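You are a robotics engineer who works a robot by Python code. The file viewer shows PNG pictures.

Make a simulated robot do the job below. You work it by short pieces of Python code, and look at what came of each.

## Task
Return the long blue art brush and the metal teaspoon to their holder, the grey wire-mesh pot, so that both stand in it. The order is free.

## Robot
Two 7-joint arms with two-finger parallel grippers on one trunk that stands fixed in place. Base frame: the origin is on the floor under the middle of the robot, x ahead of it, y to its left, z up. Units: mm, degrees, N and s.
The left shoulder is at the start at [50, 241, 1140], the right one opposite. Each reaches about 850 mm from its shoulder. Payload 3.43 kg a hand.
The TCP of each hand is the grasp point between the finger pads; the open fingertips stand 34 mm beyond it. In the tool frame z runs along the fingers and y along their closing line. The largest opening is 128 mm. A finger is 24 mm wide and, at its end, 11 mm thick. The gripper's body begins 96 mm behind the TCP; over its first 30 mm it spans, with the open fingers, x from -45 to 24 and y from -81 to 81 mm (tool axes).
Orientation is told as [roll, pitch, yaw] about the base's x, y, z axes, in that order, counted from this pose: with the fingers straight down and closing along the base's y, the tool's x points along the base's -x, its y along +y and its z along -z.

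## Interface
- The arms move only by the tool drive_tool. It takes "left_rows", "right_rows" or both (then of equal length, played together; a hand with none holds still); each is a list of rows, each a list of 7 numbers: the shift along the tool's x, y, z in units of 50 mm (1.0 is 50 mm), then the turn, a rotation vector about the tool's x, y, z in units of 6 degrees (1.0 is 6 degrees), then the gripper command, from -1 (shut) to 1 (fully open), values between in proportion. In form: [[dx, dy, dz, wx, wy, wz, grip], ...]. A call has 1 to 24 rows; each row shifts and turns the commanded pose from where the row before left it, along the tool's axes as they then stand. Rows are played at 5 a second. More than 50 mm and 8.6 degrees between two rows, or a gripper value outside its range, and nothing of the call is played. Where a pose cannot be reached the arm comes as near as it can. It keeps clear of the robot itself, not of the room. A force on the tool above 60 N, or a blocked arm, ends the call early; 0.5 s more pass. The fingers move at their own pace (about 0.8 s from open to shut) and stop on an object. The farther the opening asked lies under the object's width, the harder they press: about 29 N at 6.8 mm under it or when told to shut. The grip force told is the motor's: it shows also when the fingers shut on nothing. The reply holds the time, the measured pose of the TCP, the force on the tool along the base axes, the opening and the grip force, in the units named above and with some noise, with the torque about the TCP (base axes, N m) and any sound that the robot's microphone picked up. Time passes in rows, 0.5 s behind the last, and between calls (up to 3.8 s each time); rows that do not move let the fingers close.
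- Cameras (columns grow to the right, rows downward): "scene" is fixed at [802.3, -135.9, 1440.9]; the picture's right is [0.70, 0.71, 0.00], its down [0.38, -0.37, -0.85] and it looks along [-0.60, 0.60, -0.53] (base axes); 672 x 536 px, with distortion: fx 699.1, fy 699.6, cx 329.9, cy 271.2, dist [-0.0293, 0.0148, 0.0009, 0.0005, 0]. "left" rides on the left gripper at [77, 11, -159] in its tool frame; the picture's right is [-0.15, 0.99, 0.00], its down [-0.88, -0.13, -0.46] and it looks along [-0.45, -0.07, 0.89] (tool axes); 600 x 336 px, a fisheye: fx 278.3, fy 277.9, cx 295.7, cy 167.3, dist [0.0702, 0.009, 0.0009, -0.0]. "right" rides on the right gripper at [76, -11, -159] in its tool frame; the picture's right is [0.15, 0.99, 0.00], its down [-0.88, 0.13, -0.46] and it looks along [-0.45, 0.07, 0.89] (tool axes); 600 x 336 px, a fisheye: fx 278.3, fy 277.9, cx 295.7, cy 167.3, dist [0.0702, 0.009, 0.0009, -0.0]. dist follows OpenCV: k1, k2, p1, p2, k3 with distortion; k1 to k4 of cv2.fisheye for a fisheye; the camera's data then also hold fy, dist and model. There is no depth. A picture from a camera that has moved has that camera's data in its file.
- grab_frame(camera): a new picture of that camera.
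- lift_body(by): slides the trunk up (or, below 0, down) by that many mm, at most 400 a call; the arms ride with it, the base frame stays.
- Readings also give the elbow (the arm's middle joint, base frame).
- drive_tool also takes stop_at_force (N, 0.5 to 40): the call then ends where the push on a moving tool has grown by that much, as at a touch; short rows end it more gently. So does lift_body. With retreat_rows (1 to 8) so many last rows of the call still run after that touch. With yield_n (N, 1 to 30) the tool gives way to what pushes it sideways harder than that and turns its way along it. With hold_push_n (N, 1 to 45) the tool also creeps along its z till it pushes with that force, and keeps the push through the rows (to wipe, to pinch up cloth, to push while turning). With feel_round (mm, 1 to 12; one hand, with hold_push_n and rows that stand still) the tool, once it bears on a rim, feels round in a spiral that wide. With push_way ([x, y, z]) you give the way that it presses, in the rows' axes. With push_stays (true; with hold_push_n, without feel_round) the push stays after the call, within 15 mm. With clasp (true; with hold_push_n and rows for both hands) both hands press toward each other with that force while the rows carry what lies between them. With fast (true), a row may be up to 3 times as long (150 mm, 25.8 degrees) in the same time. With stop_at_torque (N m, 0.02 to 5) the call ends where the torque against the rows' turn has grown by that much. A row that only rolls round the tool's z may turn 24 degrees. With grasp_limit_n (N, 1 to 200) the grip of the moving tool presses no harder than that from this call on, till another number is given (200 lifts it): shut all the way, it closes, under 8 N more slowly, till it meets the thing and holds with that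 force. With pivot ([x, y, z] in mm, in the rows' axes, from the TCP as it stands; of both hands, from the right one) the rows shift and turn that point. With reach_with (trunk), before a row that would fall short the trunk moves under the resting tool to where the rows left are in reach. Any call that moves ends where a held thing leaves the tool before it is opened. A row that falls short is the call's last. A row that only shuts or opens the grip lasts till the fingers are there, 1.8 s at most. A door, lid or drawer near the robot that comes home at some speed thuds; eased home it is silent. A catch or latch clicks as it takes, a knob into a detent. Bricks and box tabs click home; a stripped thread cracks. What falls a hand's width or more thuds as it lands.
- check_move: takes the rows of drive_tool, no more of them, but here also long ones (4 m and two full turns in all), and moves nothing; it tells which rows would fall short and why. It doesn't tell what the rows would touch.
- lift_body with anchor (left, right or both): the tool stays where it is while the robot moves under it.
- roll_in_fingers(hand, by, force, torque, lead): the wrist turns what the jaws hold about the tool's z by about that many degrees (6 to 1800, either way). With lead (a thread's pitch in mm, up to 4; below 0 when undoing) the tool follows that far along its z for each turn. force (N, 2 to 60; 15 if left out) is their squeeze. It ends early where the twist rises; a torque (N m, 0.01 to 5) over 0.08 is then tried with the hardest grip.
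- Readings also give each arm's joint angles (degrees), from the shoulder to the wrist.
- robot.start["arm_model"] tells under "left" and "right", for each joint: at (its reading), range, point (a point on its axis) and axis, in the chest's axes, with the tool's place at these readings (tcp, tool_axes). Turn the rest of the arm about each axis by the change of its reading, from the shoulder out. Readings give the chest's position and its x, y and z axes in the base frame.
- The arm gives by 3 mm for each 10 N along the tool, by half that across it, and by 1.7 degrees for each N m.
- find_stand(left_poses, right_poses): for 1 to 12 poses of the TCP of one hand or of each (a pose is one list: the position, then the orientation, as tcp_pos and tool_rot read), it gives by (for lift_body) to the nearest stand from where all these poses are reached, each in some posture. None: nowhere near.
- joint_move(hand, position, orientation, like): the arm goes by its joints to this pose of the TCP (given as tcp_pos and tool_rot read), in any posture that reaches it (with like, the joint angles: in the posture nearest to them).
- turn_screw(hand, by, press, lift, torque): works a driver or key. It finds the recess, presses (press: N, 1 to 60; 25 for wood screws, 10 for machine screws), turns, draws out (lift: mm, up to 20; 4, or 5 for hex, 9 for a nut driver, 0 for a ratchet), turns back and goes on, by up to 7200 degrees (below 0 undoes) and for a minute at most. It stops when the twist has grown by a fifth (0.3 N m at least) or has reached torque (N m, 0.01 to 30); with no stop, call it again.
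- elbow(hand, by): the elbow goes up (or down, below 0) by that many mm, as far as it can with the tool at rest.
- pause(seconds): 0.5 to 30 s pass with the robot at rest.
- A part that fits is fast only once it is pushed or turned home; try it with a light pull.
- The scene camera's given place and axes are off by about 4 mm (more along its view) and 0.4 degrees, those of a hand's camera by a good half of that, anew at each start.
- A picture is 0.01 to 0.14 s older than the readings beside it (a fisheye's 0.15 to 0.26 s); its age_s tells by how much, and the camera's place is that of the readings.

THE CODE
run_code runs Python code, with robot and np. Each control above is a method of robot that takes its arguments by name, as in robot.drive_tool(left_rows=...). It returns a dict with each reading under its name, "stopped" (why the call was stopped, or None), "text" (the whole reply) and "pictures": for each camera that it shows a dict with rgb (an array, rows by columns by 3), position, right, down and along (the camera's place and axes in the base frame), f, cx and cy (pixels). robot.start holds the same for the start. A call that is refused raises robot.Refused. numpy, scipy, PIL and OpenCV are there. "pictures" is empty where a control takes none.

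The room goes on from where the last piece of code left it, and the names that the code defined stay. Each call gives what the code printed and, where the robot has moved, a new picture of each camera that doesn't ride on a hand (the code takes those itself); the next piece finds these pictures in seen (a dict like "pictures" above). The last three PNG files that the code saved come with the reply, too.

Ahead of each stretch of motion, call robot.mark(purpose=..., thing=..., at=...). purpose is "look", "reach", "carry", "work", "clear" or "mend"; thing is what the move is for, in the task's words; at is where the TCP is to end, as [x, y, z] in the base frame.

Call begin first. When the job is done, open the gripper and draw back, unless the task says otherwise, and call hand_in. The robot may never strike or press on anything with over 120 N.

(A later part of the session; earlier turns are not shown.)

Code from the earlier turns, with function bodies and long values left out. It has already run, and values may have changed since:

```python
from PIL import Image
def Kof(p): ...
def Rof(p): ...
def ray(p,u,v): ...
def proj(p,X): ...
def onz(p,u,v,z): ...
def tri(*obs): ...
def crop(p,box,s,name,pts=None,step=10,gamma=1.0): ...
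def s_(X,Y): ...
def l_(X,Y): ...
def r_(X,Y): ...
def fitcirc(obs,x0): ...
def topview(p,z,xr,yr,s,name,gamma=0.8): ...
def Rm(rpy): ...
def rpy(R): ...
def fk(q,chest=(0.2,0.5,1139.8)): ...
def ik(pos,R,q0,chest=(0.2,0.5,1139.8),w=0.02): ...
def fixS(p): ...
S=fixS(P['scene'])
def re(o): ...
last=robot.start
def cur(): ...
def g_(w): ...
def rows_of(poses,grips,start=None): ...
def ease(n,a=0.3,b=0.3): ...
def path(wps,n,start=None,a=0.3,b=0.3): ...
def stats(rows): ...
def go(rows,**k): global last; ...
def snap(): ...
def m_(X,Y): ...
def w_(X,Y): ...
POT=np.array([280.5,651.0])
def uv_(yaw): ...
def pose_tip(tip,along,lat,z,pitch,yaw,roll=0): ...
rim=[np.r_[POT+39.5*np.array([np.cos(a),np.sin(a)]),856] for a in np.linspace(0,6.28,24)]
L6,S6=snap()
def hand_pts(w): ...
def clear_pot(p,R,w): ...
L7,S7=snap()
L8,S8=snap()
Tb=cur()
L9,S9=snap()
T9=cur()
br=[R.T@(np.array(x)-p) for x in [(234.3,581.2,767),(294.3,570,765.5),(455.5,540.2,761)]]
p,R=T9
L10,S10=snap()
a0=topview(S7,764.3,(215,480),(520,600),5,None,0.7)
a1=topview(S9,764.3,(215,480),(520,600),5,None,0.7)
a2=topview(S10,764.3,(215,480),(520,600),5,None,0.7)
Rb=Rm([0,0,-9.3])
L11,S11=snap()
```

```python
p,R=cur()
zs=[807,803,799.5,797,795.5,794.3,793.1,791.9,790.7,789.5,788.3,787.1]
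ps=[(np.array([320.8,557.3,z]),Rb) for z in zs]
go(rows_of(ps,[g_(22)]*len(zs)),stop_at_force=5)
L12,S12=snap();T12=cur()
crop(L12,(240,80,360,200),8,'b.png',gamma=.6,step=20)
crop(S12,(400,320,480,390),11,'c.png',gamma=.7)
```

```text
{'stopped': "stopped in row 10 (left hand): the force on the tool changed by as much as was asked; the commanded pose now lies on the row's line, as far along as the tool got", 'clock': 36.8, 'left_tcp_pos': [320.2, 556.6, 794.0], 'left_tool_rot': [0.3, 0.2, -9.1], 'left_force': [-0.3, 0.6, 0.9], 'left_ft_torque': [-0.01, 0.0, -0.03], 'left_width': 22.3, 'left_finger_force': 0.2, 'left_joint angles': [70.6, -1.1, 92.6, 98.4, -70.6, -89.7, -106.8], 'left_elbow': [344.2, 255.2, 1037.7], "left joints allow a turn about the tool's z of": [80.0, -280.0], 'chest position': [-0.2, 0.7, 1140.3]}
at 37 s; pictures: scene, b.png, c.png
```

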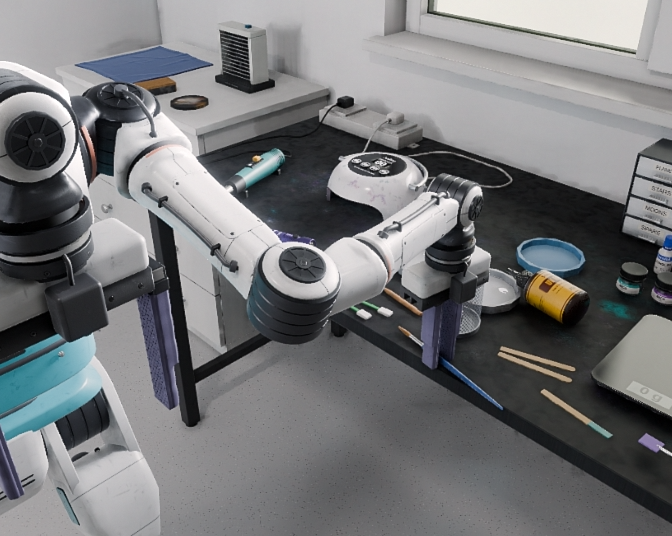

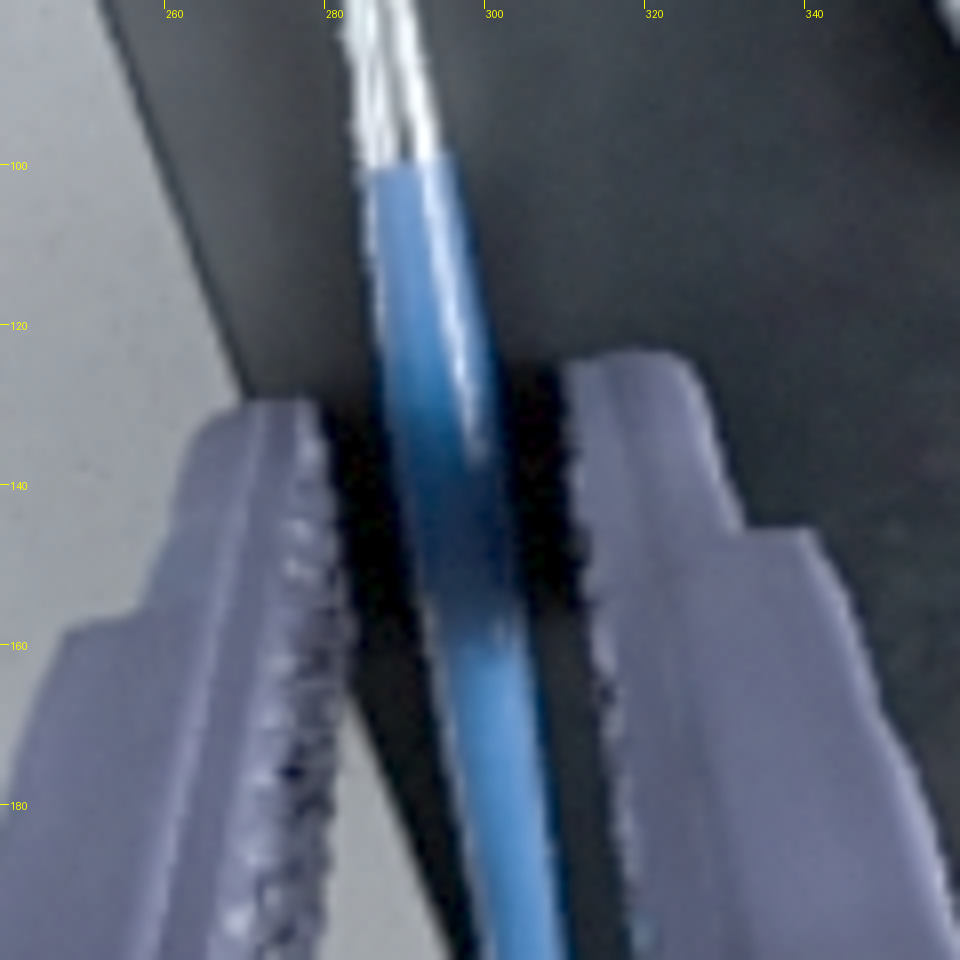

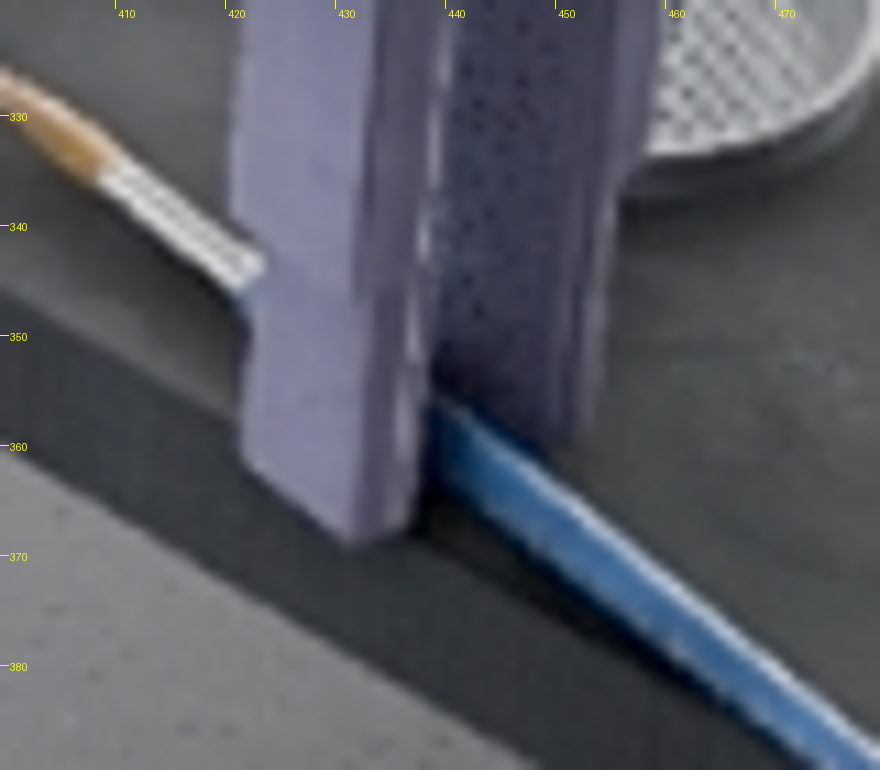

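```python
go([[0,0,0.4/50,0,0,0,-1]]+[[0,0,0,0,0,0,-1]]*4,grasp_limit_n=10)
Tb=cur();L13,S13=snap();w0=last['left_width']
if 7<w0<13:
    p,R=cur()
    go(rows_of(path([(p+np.array([0,3,9]),R)],4,a=.5,b=.3),[-1]*4)+[[0,0,0,0,0,0,-1]]*3)
L14,S14=snap();T14=cur()
crop(L13,(240,0,360,245),5,'b.png',gamma=.6,step=20);crop(L14,(240,0,360,245),5,'a.png',gamma=.6,step=20)
Image.fromarray(np.hstack([np.array(Image.open('b.png')),np.array(Image.open('a.png'))])).save('b.png')
crop(S14,(380,290,540,420),6,'a.png',gamma=.7)
```

```text
{'stopped': None, 'clock': 39.2, 'left_tcp_pos': [320.4, 555.4, 795.0], 'left_tool_rot': [0.0, 0.1, -9.2], 'left_force': [-1.0, 0.0, 3.2], 'left_mean force': [-0.57, -1.04, 2.74], 'left_ft_torque': [-0.01, -0.04, -0.03], 'left_width': 8.2, 'left_finger_force': 9.9, 'left_joint angles': [70.7, -1.0, 92.6, 98.2, -70.6, -89.9, -106.9], 'left_elbow': [342.4, 256.2, 1035.4], "left joints allow a turn about the tool's z of": [80.0, -280.0], 'chest position': [-0.3, 0.5, 1140.4]}
{'stopped': None, 'clock': 40.7, 'left_tcp_pos': [320.1, 560.1, 803.1], 'left_tool_rot': [0.1, 0.2, -9.1], 'left_force': [0.7, 0.4, -0.3], 'left_mean force': [0.0, -0.2, -0.28], 'left_ft_torque': [0.02, 0.0, 0.03], 'left_width': 8.2, 'left_finger_force': 9.6, 'left_joint angles': [71.3, -0.2, 91.7, 98.1, -71.4, -90.8, -107.1], 'left_elbow': [343.5, 258.0, 1041.7], "left joints allow a turn about the tool's z of": [80.0, -280.0], 'chest position': [-0.2, 0.8, 1140.4]}
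at 41 s; pictures: scene, b.png, a.png
```

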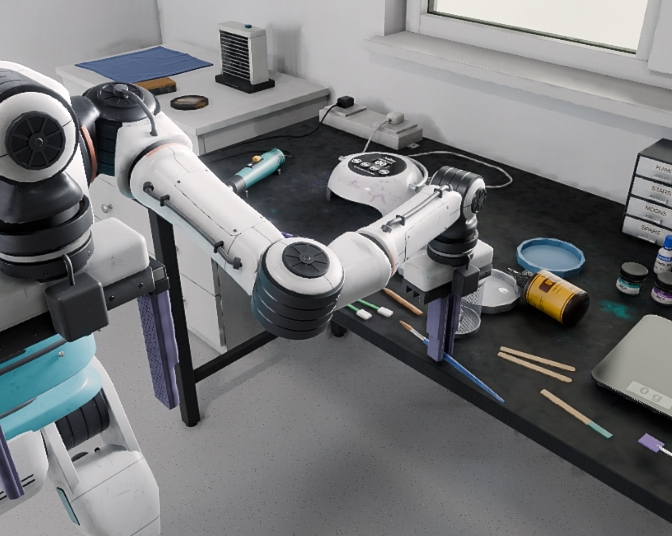

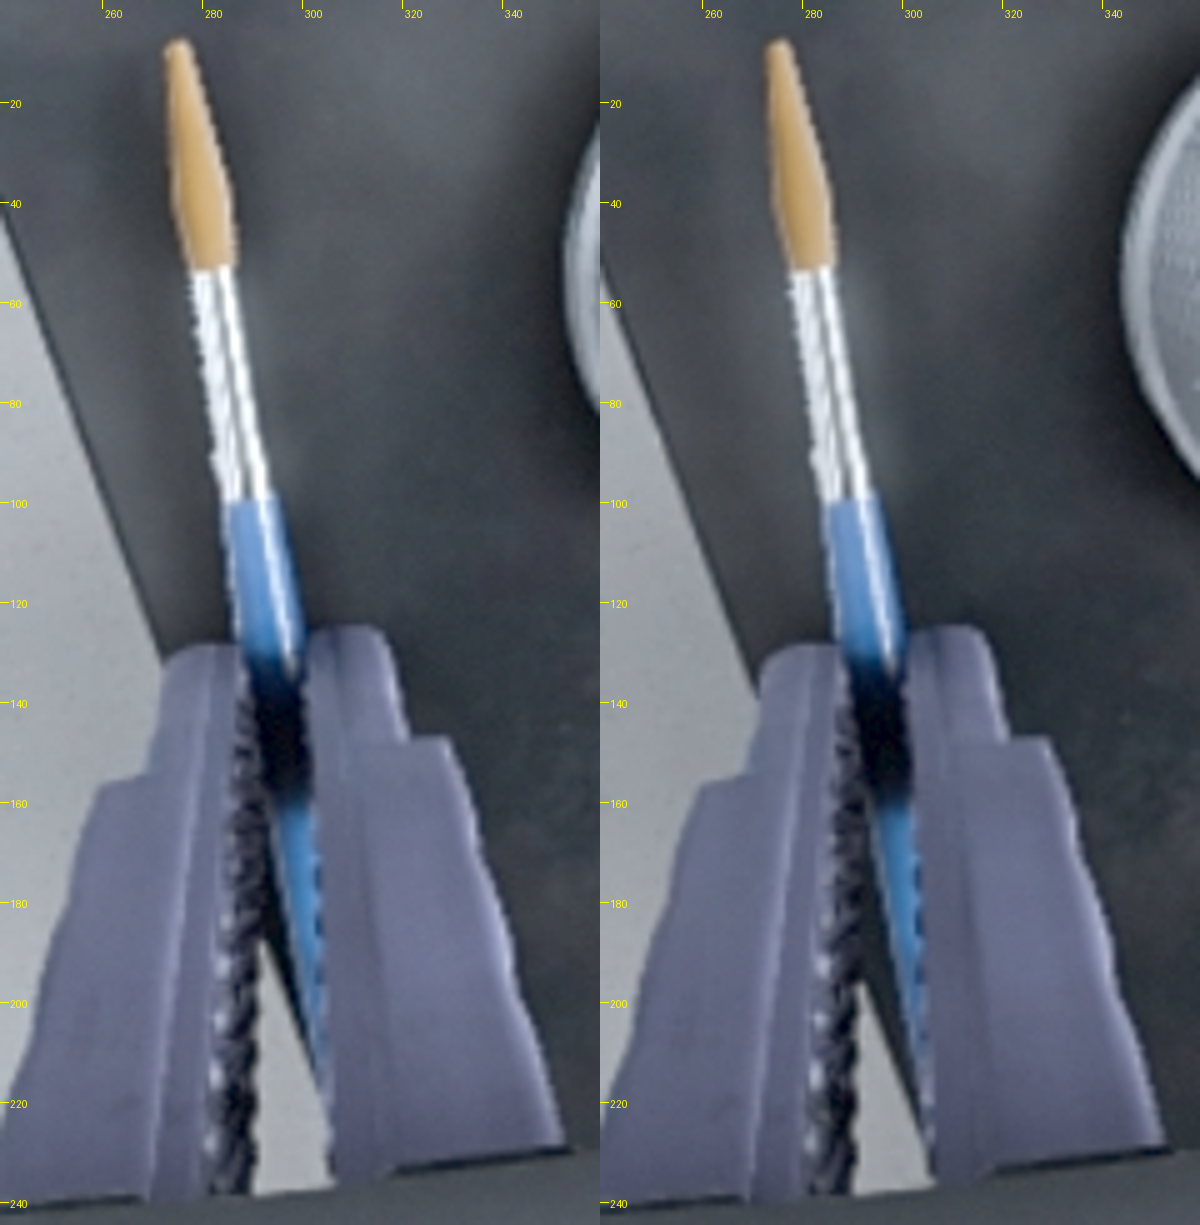

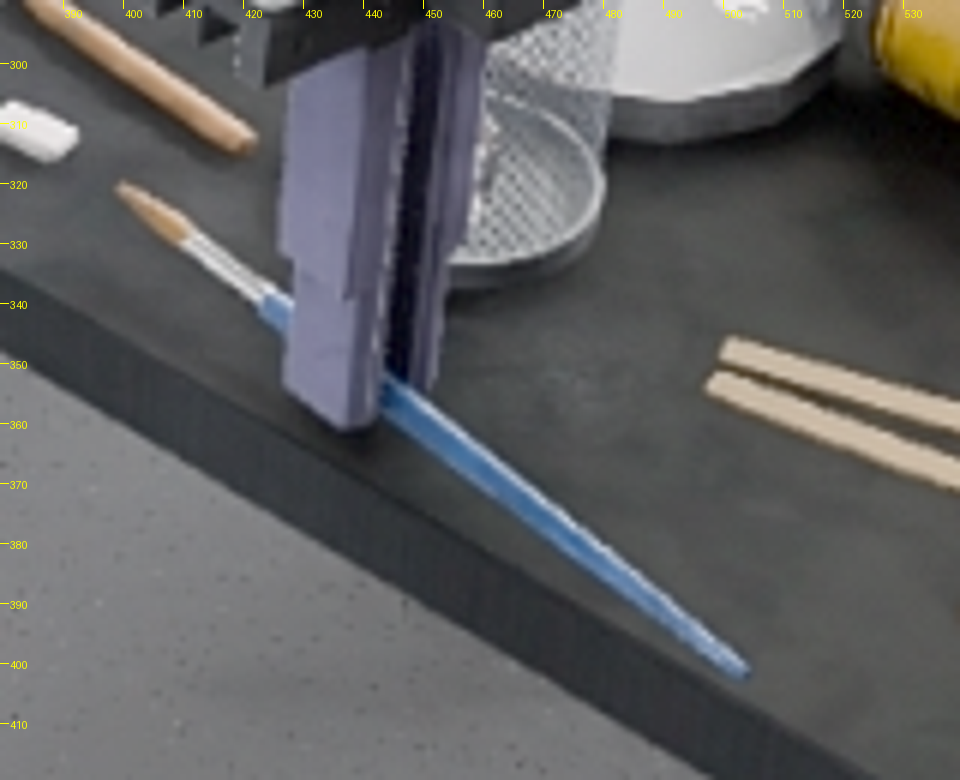

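```python
def in_tool_plane(pic,u,v,T,y0=0):
    p,R=T;o,d=ray(pic,u,v);o=R.T@(o-p);d=R.T@d;return o+d*(y0-o[1])/d[1]
for X,Y in [(116,186),(268,303),(748,674)]: print(in_tool_plane(S14,380+X/6-.5,290+Y/6-.5,T14).round(1))
br=[np.array([94,0,27.]),np.array([32.5,0,28.7]),np.array([-132,0,32.])]
p,R=T14;print(proj(L14,[p+R@x for x in br[:2]]))
pre=pose_tip(br[2],-2,17,882,63,-56);fin=pose_tip(br[2],27,17,763.5,63,-56)
print(pre[0],fin[0])
ps=path([([334,575,900],Rm([0,3,-11])),([336,612,990],Rm([0,26,-28])),pre],24,a=.25,b=.25)
spoon=np.linspace([282,645,809],[260,694,885],20)
def clr(X):
    dr=np.maximum(np.linalg.norm(X[:,:2]-POT,axis=1)-42,0);dz=np.maximum(X[:,2]-860,0)
    return round(np.hypot(dr,dz).min()),round(np.linalg.norm(X[:,None]-spoon[None],axis=2).min())
for p,R in ps: print(p.round(0),rpy(R).round(0),(p+R@br[2]).round(0),clr(p+np.linspace(br[0],br[2],40)@R.T),clr(p+hand_pts(8)@R.T))
print('fin',clr(fin[0]+hand_pts(20)@fin[1].T),clr(fin[0]+np.linspace(br[0],br[2],40)@fin[1].T))
rows=rows_of(ps,[-1]*24);stats(rows)
print(robot.check_move(left_rows=rows)['text'])
print(robot.check_move(left_rows=rows_of(ps[1::2]+path([fin],6,start=pre),[-1]*18))['text'])
```

```text
[96.3  0.  29.4]
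[35.   0.  30.1]
[-132.     0.    32.2]
[[273.21803262   8.43843423]
 [288.53987411 101.00564133]]
[ 275.90846666  688.20818616 1014.14055718] [292.12506086 664.16609656 895.64055718]
[321. 560. 806.] [ 0.  0. -9.] [451. 540. 773.] (41, 83) (32, 68)
[322. 561. 814.] [ 0.  0. -9.] [452. 540. 782.] (40, 79) (32, 69)
[324. 563. 828.] [ 0.  0. -9.] [454. 542. 795.] (38, 75) (32, 72)
[327. 565. 846.] [ 0.  1. -9.] [457. 544. 813.] (35, 72) (31, 72)
[331. 569. 869.] [  0.   1. -10.] [460. 546. 833.] (30, 75) (34, 75)
[334. 573. 892.] [  0.   3. -11.] [462. 549. 854.] (26, 82) (32, 85)
[334. 579. 914.] [ -0.   4. -12.] [461. 552. 872.] (35, 88) (34, 93)
[335. 585. 935.] [  0.   7. -14.] [458. 553. 886.] (54, 93) (48, 101)
[335. 591. 954.] [  0.  12. -17.] [452. 554. 895.] (72, 97) (65, 107)
[336. 598. 970.] [  0.  17. -21.] [445. 556. 901.] (87, 105) (80, 111)
[336. 605. 983.] [ -0.  22. -25.] [436. 559. 904.] (96, 113) (91, 114)
[336. 612. 990.] [  0.  26. -28.] [428. 563. 903.] (98, 119) (97, 115)
[335. 620. 995.] [  0.  30. -31.] [419. 569. 901.] (97, 121) (100, 115)
[332. 628. 999.] [  0.  34. -34.] [407. 576. 898.] (92, 121) (104, 115)
[ 328.  635. 1003.] [  0.  38. -37.] [394. 585. 896.] (85, 119) (109, 114)
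[ 322.  644. 1006.] [  0.  43. -40.] [379. 595. 893.] (74, 113) (113, 110)
[ 314.  652. 1009.] [ -0.  47. -44.] [363. 606. 891.] (60, 105) (117, 106)
[ 306.  661. 1011.] [  0.  51. -47.] [346. 618. 889.] (43, 93) (120, 102)
[ 298.  669. 1013.] [  0.  54. -49.] [330. 630. 887.] (29, 80) (123, 101)
[ 290.  676. 1014.] [  0.  58. -52.] [317. 641. 885.] (25, 66) (125, 101)
[ 284.  681. 1014.] [ -0.  60. -54.] [307. 650. 884.] (24, 54) (127, 102)
[ 280.  685. 1014.] [  0.  62. -55.] [299. 657. 883.] (23, 45) (128, 103)
[ 277.  687. 1014.] [  0.  63. -56.] [295. 661. 882.] (22, 39) (129, 103)
[ 276.  688. 1014.] [  0.  63. -56.] [293. 662. 882.] (22, 38) (129, 104)
fin (10, 6) (0, 16)
rows 24 max mm 24.2 max deg 6.2
every row is in reach
every row is in reach
at 41 s; pictures: scene
```

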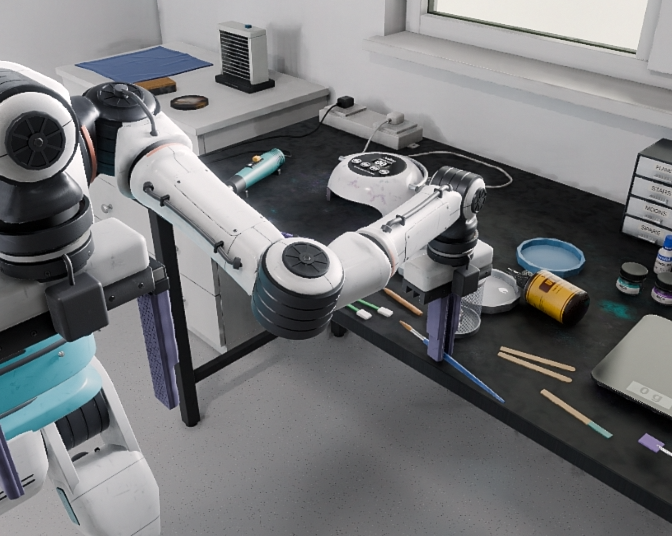

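```python
pre=pose_tip(br[2],0,17,882,65,-56);fin=pose_tip(br[2],27,17,763.5,65,-56)
robot.mark(purpose='carry',thing='long blue art brush',at=[float(x) for x in fin[0]])
ps=path([([334,575,900],Rm([0,3,-11])),([336,612,990],Rm([0,26,-28])),pre],24,a=.25,b=.25)
rows=rows_of(ps,[-1]*24);stats(rows)
go(rows)
L15,S15=snap();T15=cur();p,R=T15
crop(L15,(0,0,600,336),2,'b.png',gamma=.8,step=50,pts=proj(L15,[p+R@x for x in br]+rim))
crop(S15,(400,110,560,350),5,'c.png',pts=proj(S15,[p+R@x for x in br]+rim))
```

```text
rows 24 max mm 24.4 max deg 6.3
{'stopped': None, 'clock': 45.8, 'left_tcp_pos': [279.7, 681.2, 1015.0], 'left_tool_rot': [-0.3, 64.8, -56.1], 'left_force': [0.0, 0.0, 0.3], 'left_ft_torque': [-0.01, 0.04, 0.01], 'left_width': 8.2, 'left_finger_force': 10.0, 'left_joint angles': [58.4, -2.5, 59.8, 95.7, -103.0, -69.9, -135.6], 'left_elbow': [318.7, 244.2, 987.5], "left joints allow a turn about the tool's z of": [40.0, -310.0], 'chest position': [-0.2, -0.6, 1140.4]}
at 46 s; pictures: scene, b.png, c.png
```

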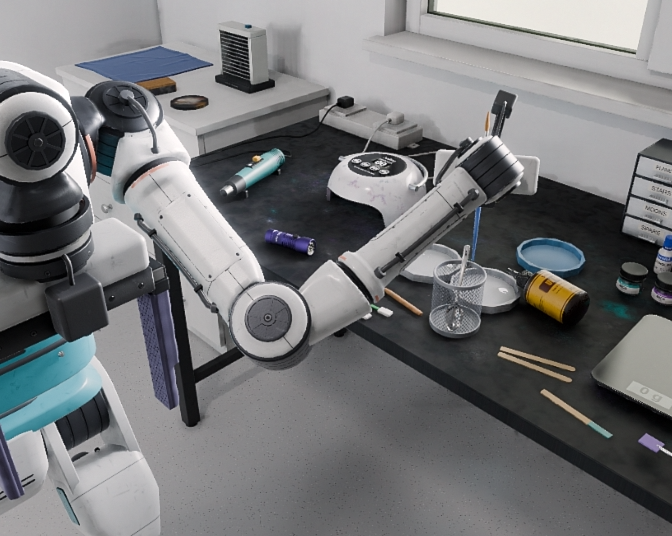

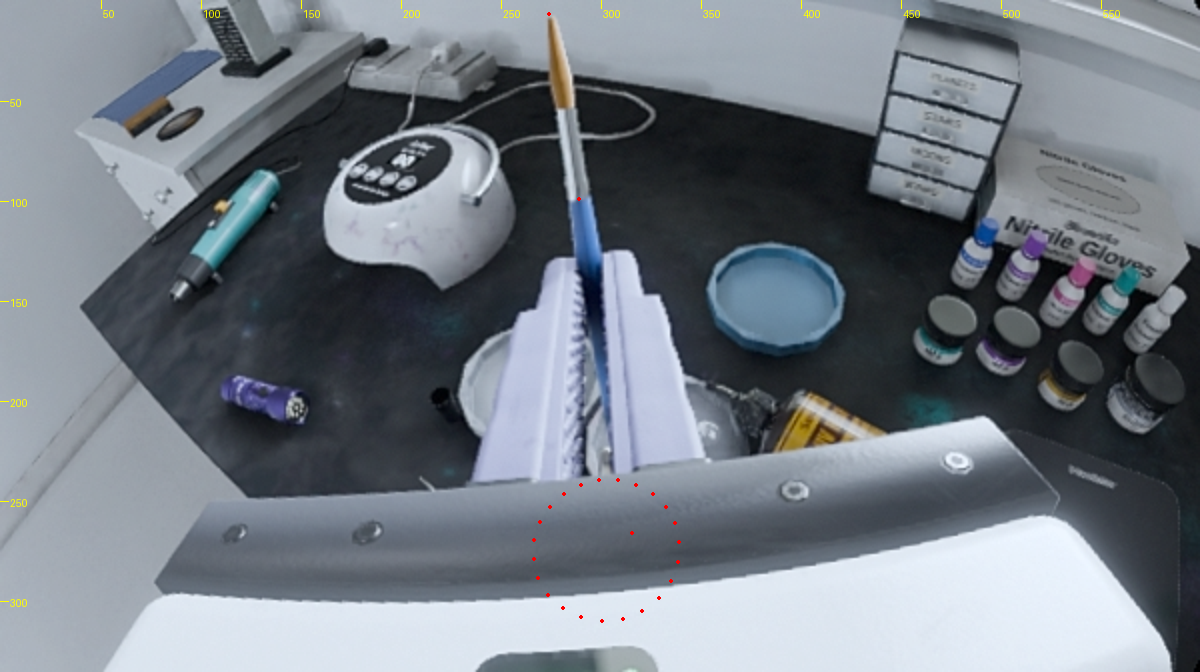

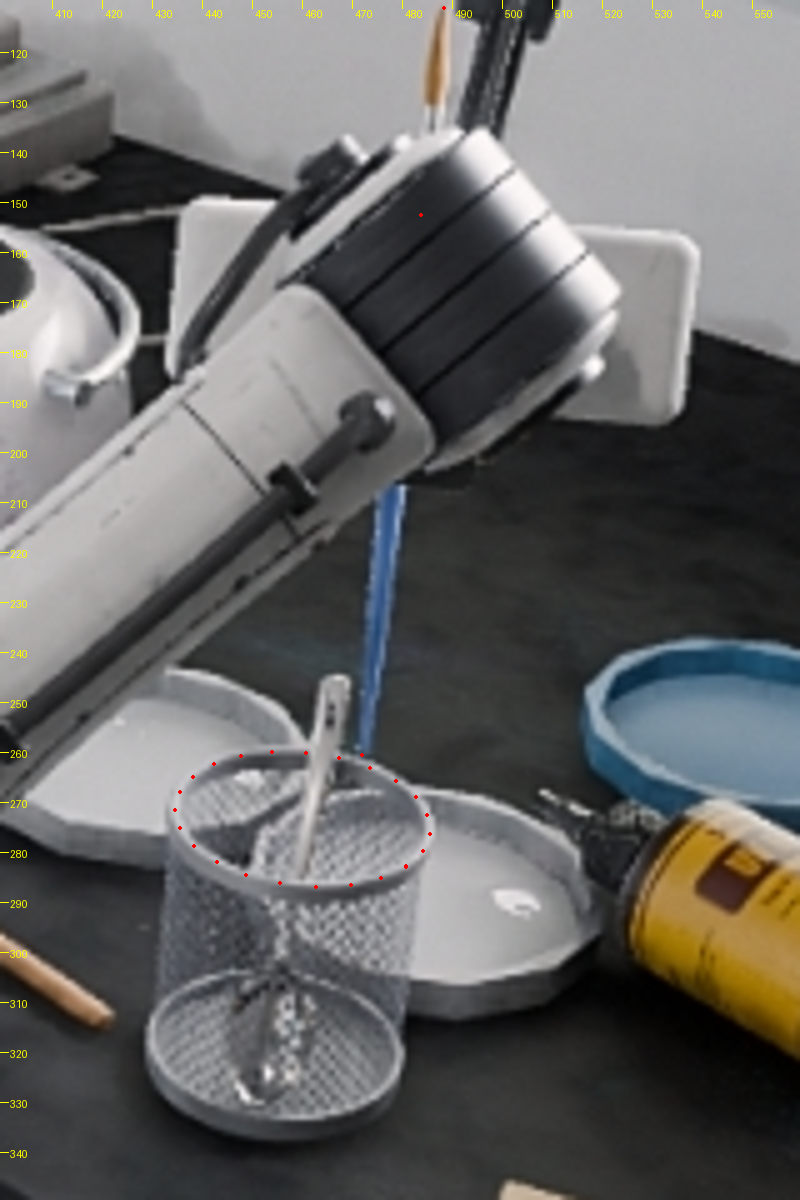

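```python
a=pose_tip(br[2],25,16.5,773,65,-56)
go(rows_of(path([a],9),[-1]*9))
b=pose_tip(br[2],27,16.5,762,65,-56)
if last['stopped'] is None: go(rows_of(path([b],7,a=0,b=0.3),[-1]*7),stop_at_force=1.5)
L16,S16=snap();T16=cur();p,R=T16
print(p+R@br[2])
crop(L16,(170,0,430,270),4,'b.png',gamma=.9,step=20,pts=proj(L16,[p+R@x for x in br]+rim))
crop(S16,(400,180,560,370),5,'c.png',pts=proj(S16,[p+R@x for x in br]+rim))
```

```text
{'stopped': None, 'clock': 48.0, 'left_tcp_pos': [293.4, 662.6, 905.5], 'left_tool_rot': [-0.3, 64.9, -56.4], 'left_force': [-1.1, 1.1, -0.1], 'left_ft_torque': [-0.02, -0.03, 0.02], 'left_width': 8.2, 'left_finger_force': 9.4, 'left_joint angles': [47.6, -6.9, 63.1, 90.6, -100.7, -68.7, -120.1], 'left_elbow': [284.2, 219.2, 937.2], "left joints allow a turn about the tool's z of": [50.0, -290.0], 'chest position': [-0.2, -0.7, 1140.4]}
{'stopped': "stopped in row 7 (left hand): the force on the tool changed by as much as was asked; the commanded pose now lies on the row's line, as far along as the tool got", 'clock': 50.0, 'left_tcp_pos': [293.5, 661.4, 896.8], 'left_tool_rot': [0.4, 65.2, -55.7], 'left_force': [-0.4, -0.3, 0.3], 'left_ft_torque': [0.02, 0.01, -0.02], 'left_width': 8.2, 'left_finger_force': 9.6, 'left_joint angles': [46.5, -7.3, 63.2, 90.1, -100.6, -68.6, -118.4], 'left_elbow': [281.7, 217.7, 933.5], "left joints allow a turn about the tool's z of": [80.0, -290.0], 'chest position': [-0.2, -0.7, 1140.4]}
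[308.51627643 639.78339498 763.55123329]
at 50 s; pictures: scene, b.png, c.png
```

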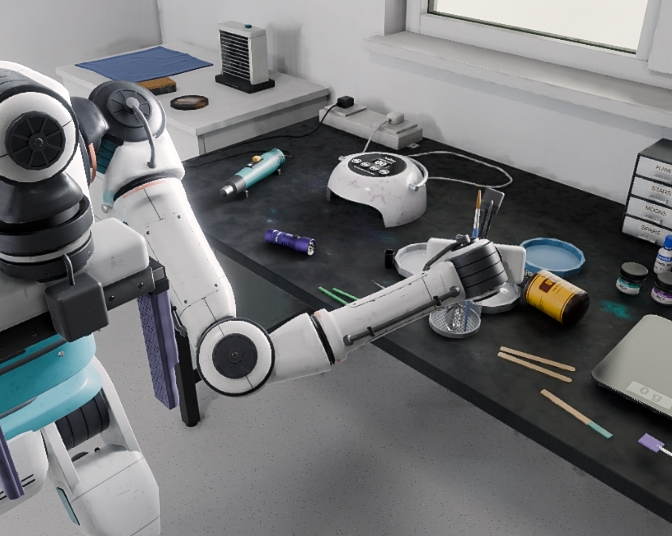

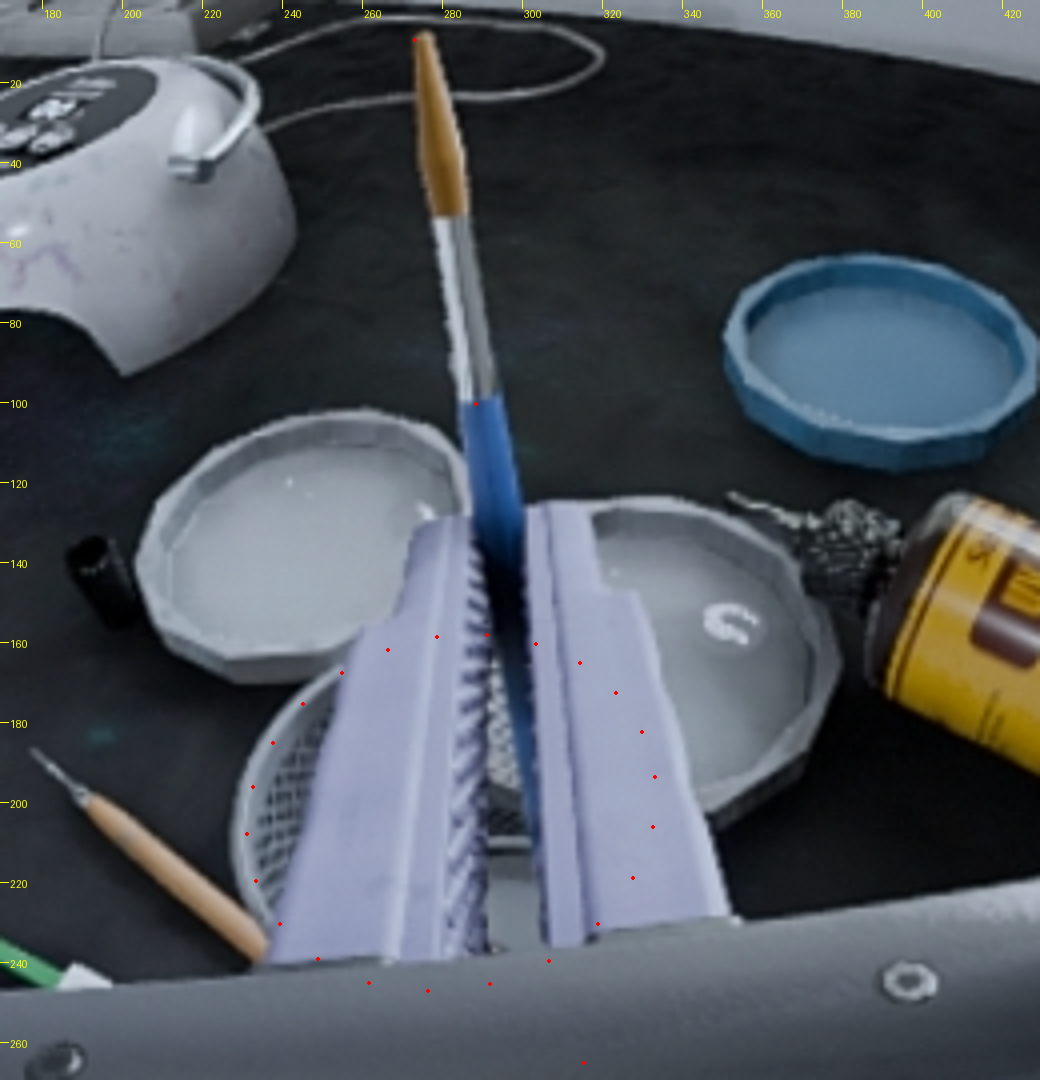

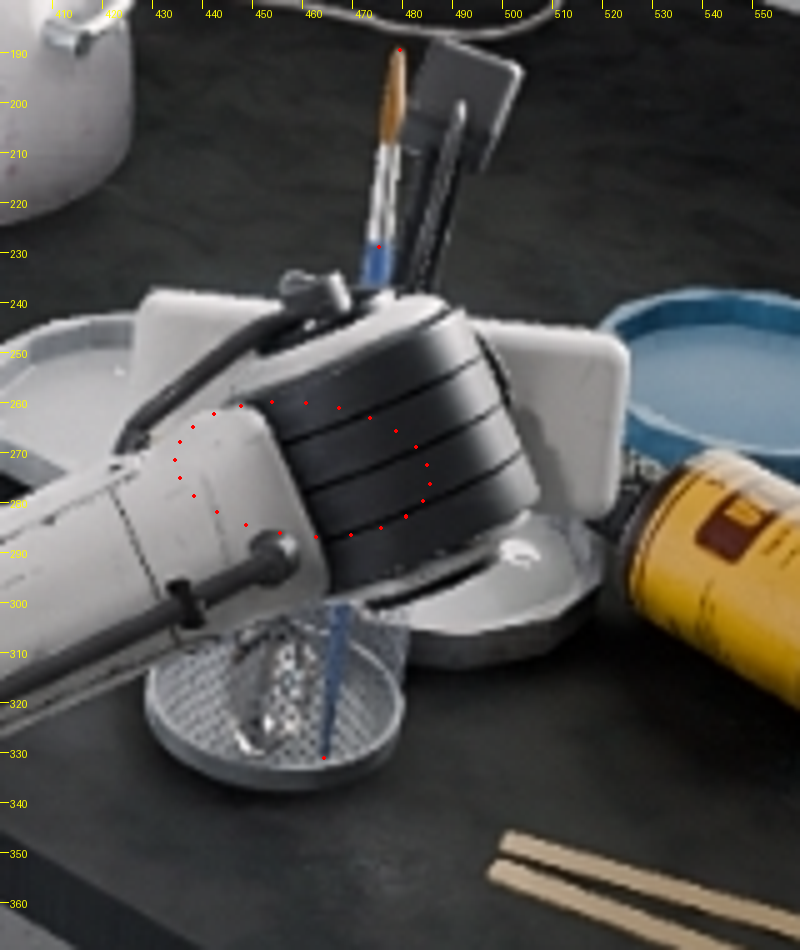

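```python
p,R=cur();u,v=uv_(-56)
tgt=p+95*u+np.array([0,0,105])
robot.mark(purpose='clear',thing='long blue art brush',at=[float(x) for x in tgt])
ps=path([(p+30*u+np.array([0,0,18]),R),(tgt,R)],9,a=.4)
rows=[[0,0,0,0,0,0,g_(18)]]*3+rows_of(ps,[g_(18)]*3+list(np.linspace(g_(35),1,4))+[1,1])
print(robot.check_move(left_rows=rows)['text'])
go(rows)
print(last['text'][-300:])
L17,S17=snap();T17=cur()
crop(L17,(170,50,430,270),4,'b.png',gamma=.9,step=20,pts=proj(L17,rim))
crop(S17,(400,180,560,370),5,'c.png')
```

```text
every row is in reach
{'stopped': None, 'clock': 52.9, 'left_tcp_pos': [345.6, 582.0, 1002.4], 'left_tool_rot': [0.6, 65.4, -55.6], 'left_force': [-0.6, 0.4, 0.2], 'left_ft_torque': [0.01, -0.01, -0.02], 'left_width': 127.9, 'left_finger_force': 0.0, 'left_joint angles': [54.3, -13.7, 49.3, 93.4, -109.8, -82.2, -124.5], 'left_elbow': [305.7, 182.5, 973.5], "left joints allow a turn about the tool's z of": [50.0, -300.0], 'chest position': [-0.3, -0.7, 1140.7]}
 11.2, -79.0, 96.8, -73.5, 101.7, -91.3]
right_elbow: [346.0, -278.6, 1223.5]
left joints allow a turn about the tool's z of: [50.0, -300.0]
trunk travel left (down, up): [-312.0, 89.0]
chest position: [-0.3, -0.7, 1140.7]
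chest axes: [[1.0, 0.0, 0.0001], [0.0, 1.0, 0.0001], [-0.0001, -0.0001, 1.0]]
at 53 s; pictures: scene, b.png, c.png
```

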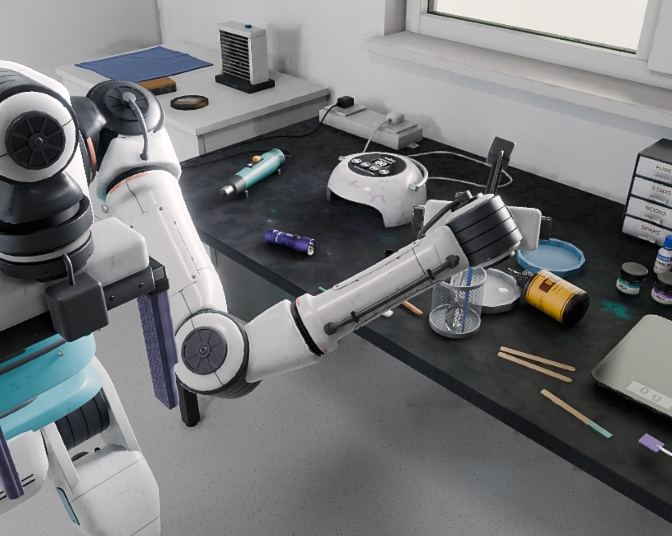

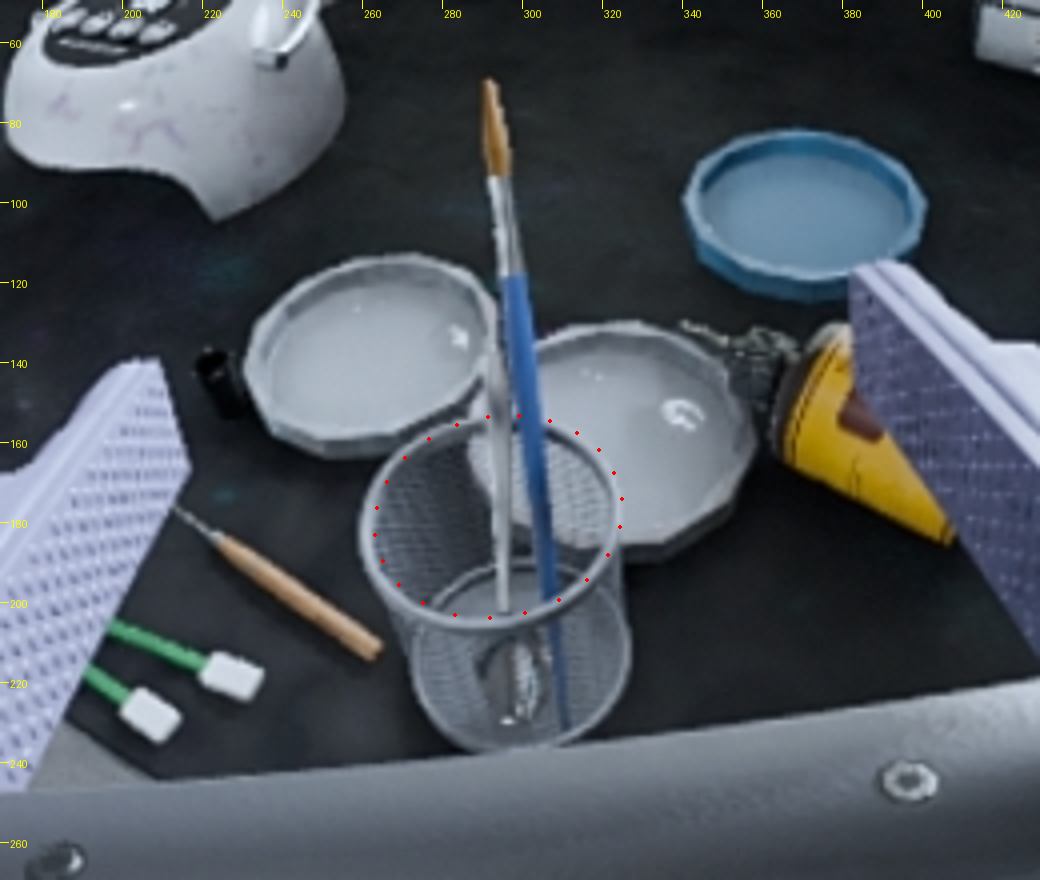

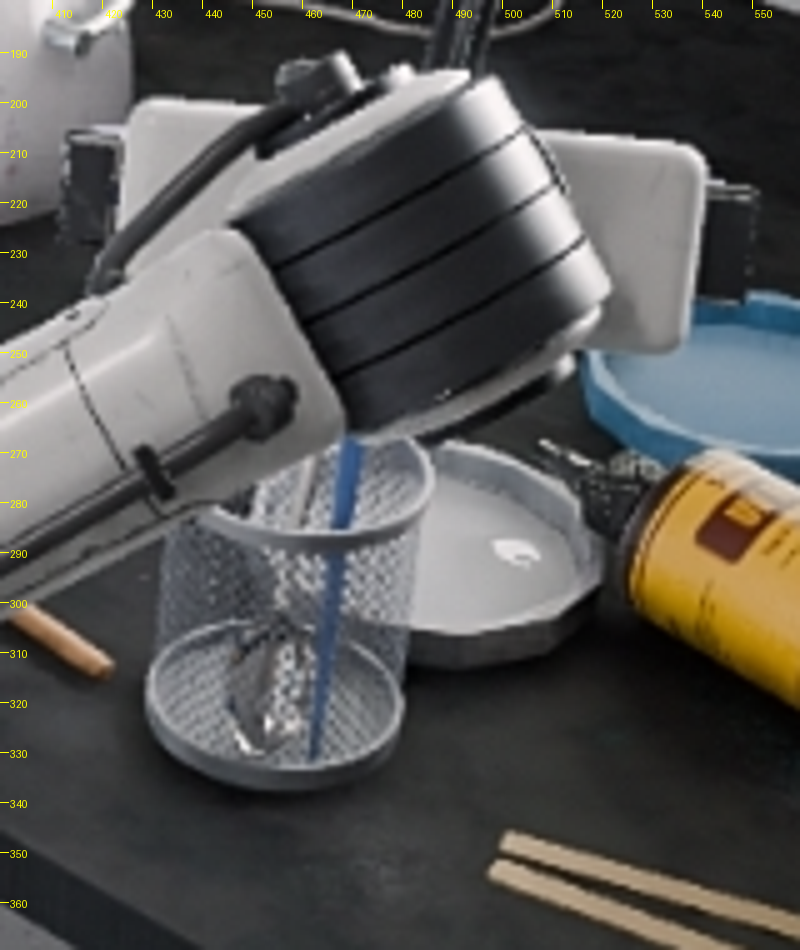

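```python
r=robot.pause(seconds=3);print(r['text'][-200:])
L18,S18=snap()
crop(L17,(250,60,340,245),6,'a.png',step=20);crop(L18,(250,60,340,245),6,'b.png',step=20)
Image.fromarray(np.hstack([np.array(Image.open('a.png')),np.array(Image.open('b.png'))])).save('b.png')
crop(S,(300,220,672,470),3,'a.png',step=50);crop(S18,(300,220,672,470),3,'c.png',step=50)
print(onz(S17,400+314/5-.5,180+757/5-.5,763.5),onz(L17,170+567/4-.5,50+730/4-.5,763.5),onz(L17,170+530/4-.5,50+420/4-.5,860))
```

```text
.5, 101.7, -91.3]
right_elbow: [346.0, -278.6, 1223.5]
trunk travel left (down, up): [-312.0, 89.0]
chest position: [-0.2, -0.7, 1140.7]
chest axes: [[1.0, 0.0, 0.0], [0.0, 1.0, 0.0], [0.0, 0.0, 1.0]]
[305.84599279 637.75924847 763.5       ] [309.41204271 628.12207103 763.5       ] [273.68546081 685.29737332 860.        ]
at 56 s; pictures: scene, b.png, a.png, c.png
```

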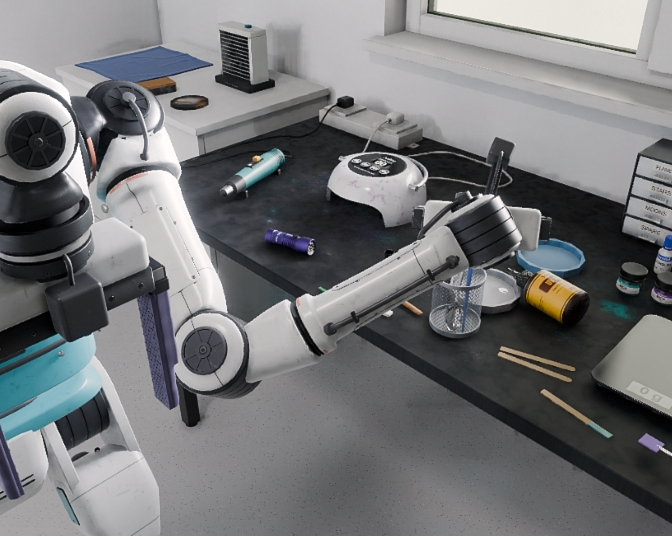

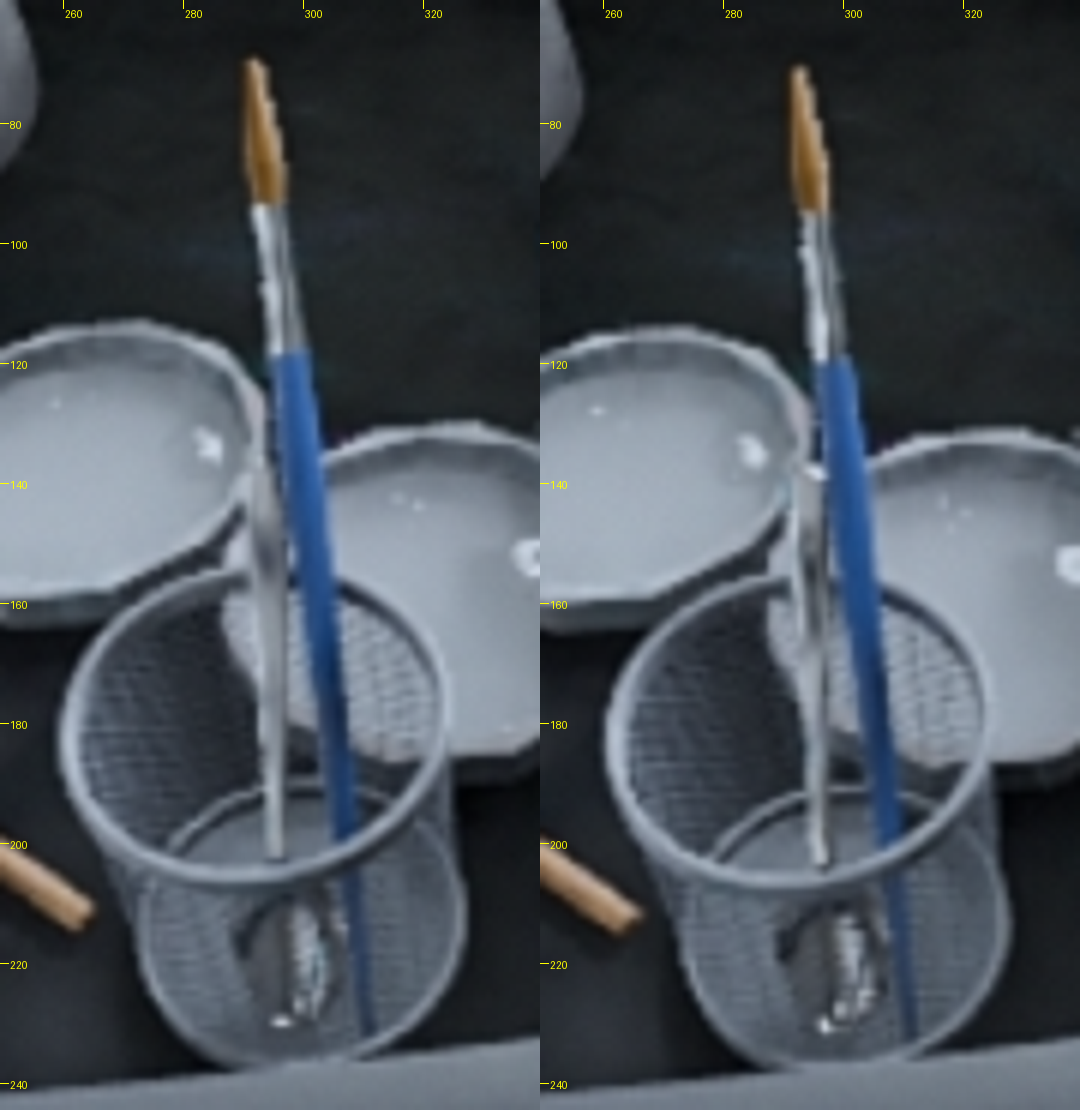

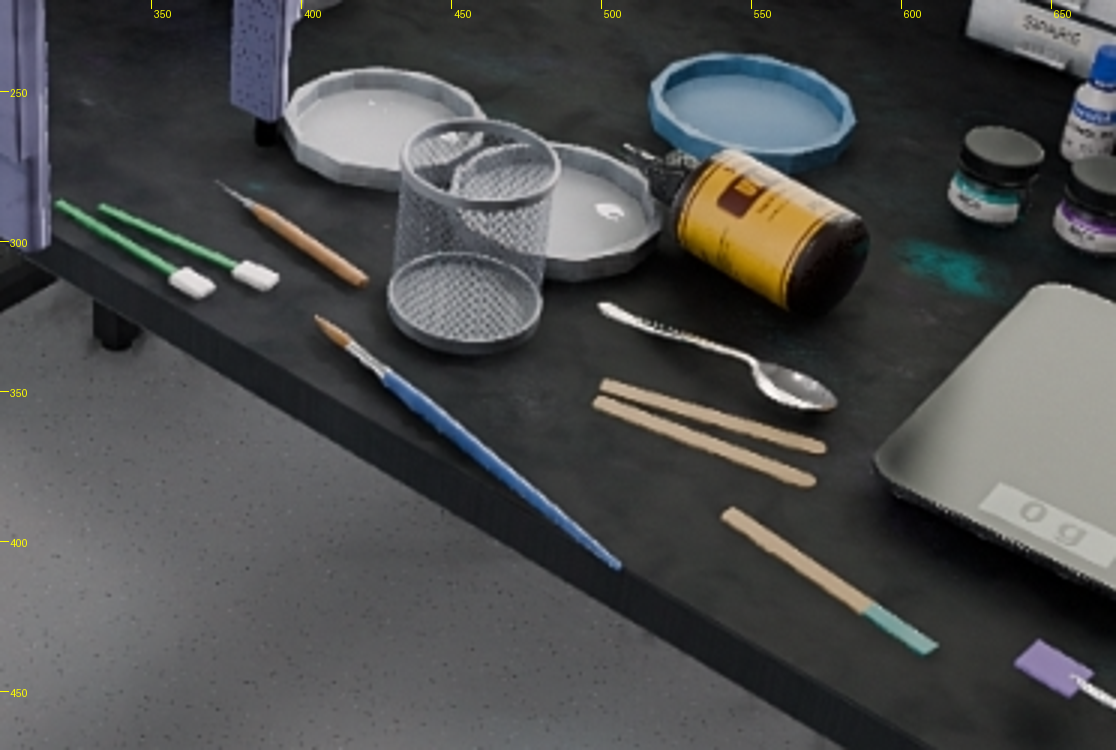

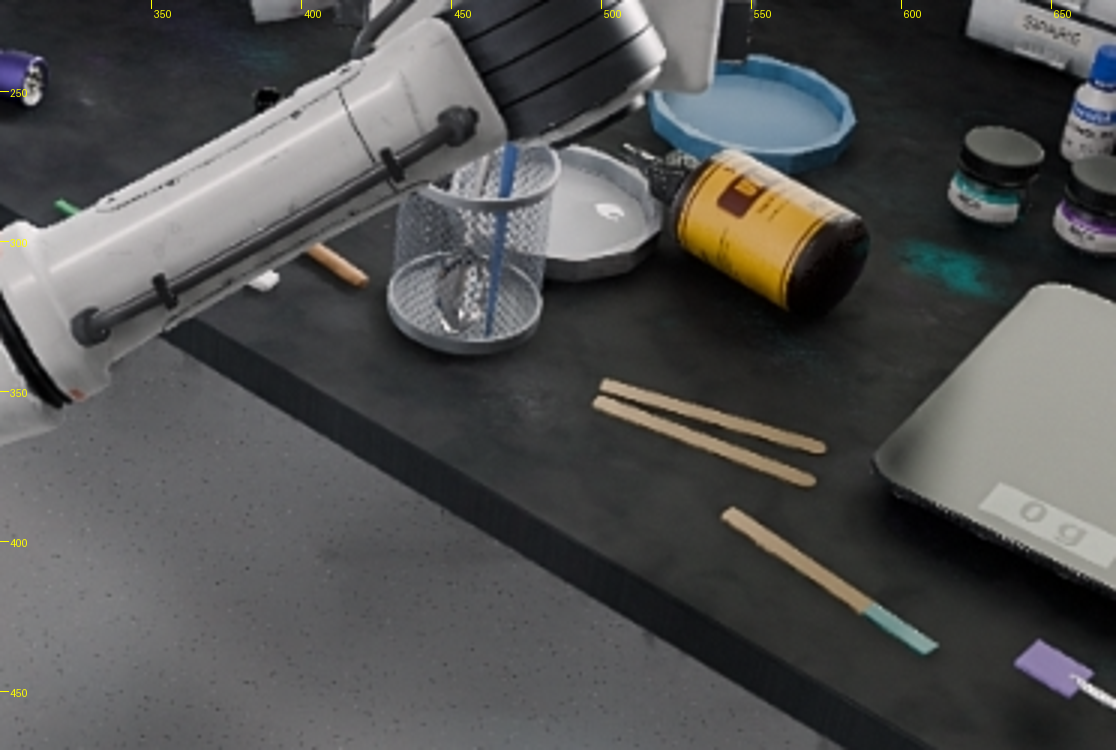

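```python
ims=[]
for dt in [0.5,0.6,0.7,4,0.5,0.6]:
    robot.pause(seconds=dt);l,_=snap()
    ims.append(np.array(Image.fromarray(l['rgb'][125:240,280:316]).resize((36*7,115*7),Image.BICUBIC)))
Image.fromarray(np.hstack(ims)).save('b.png')
```

```text
at 63 s; pictures: scene, b.png
```

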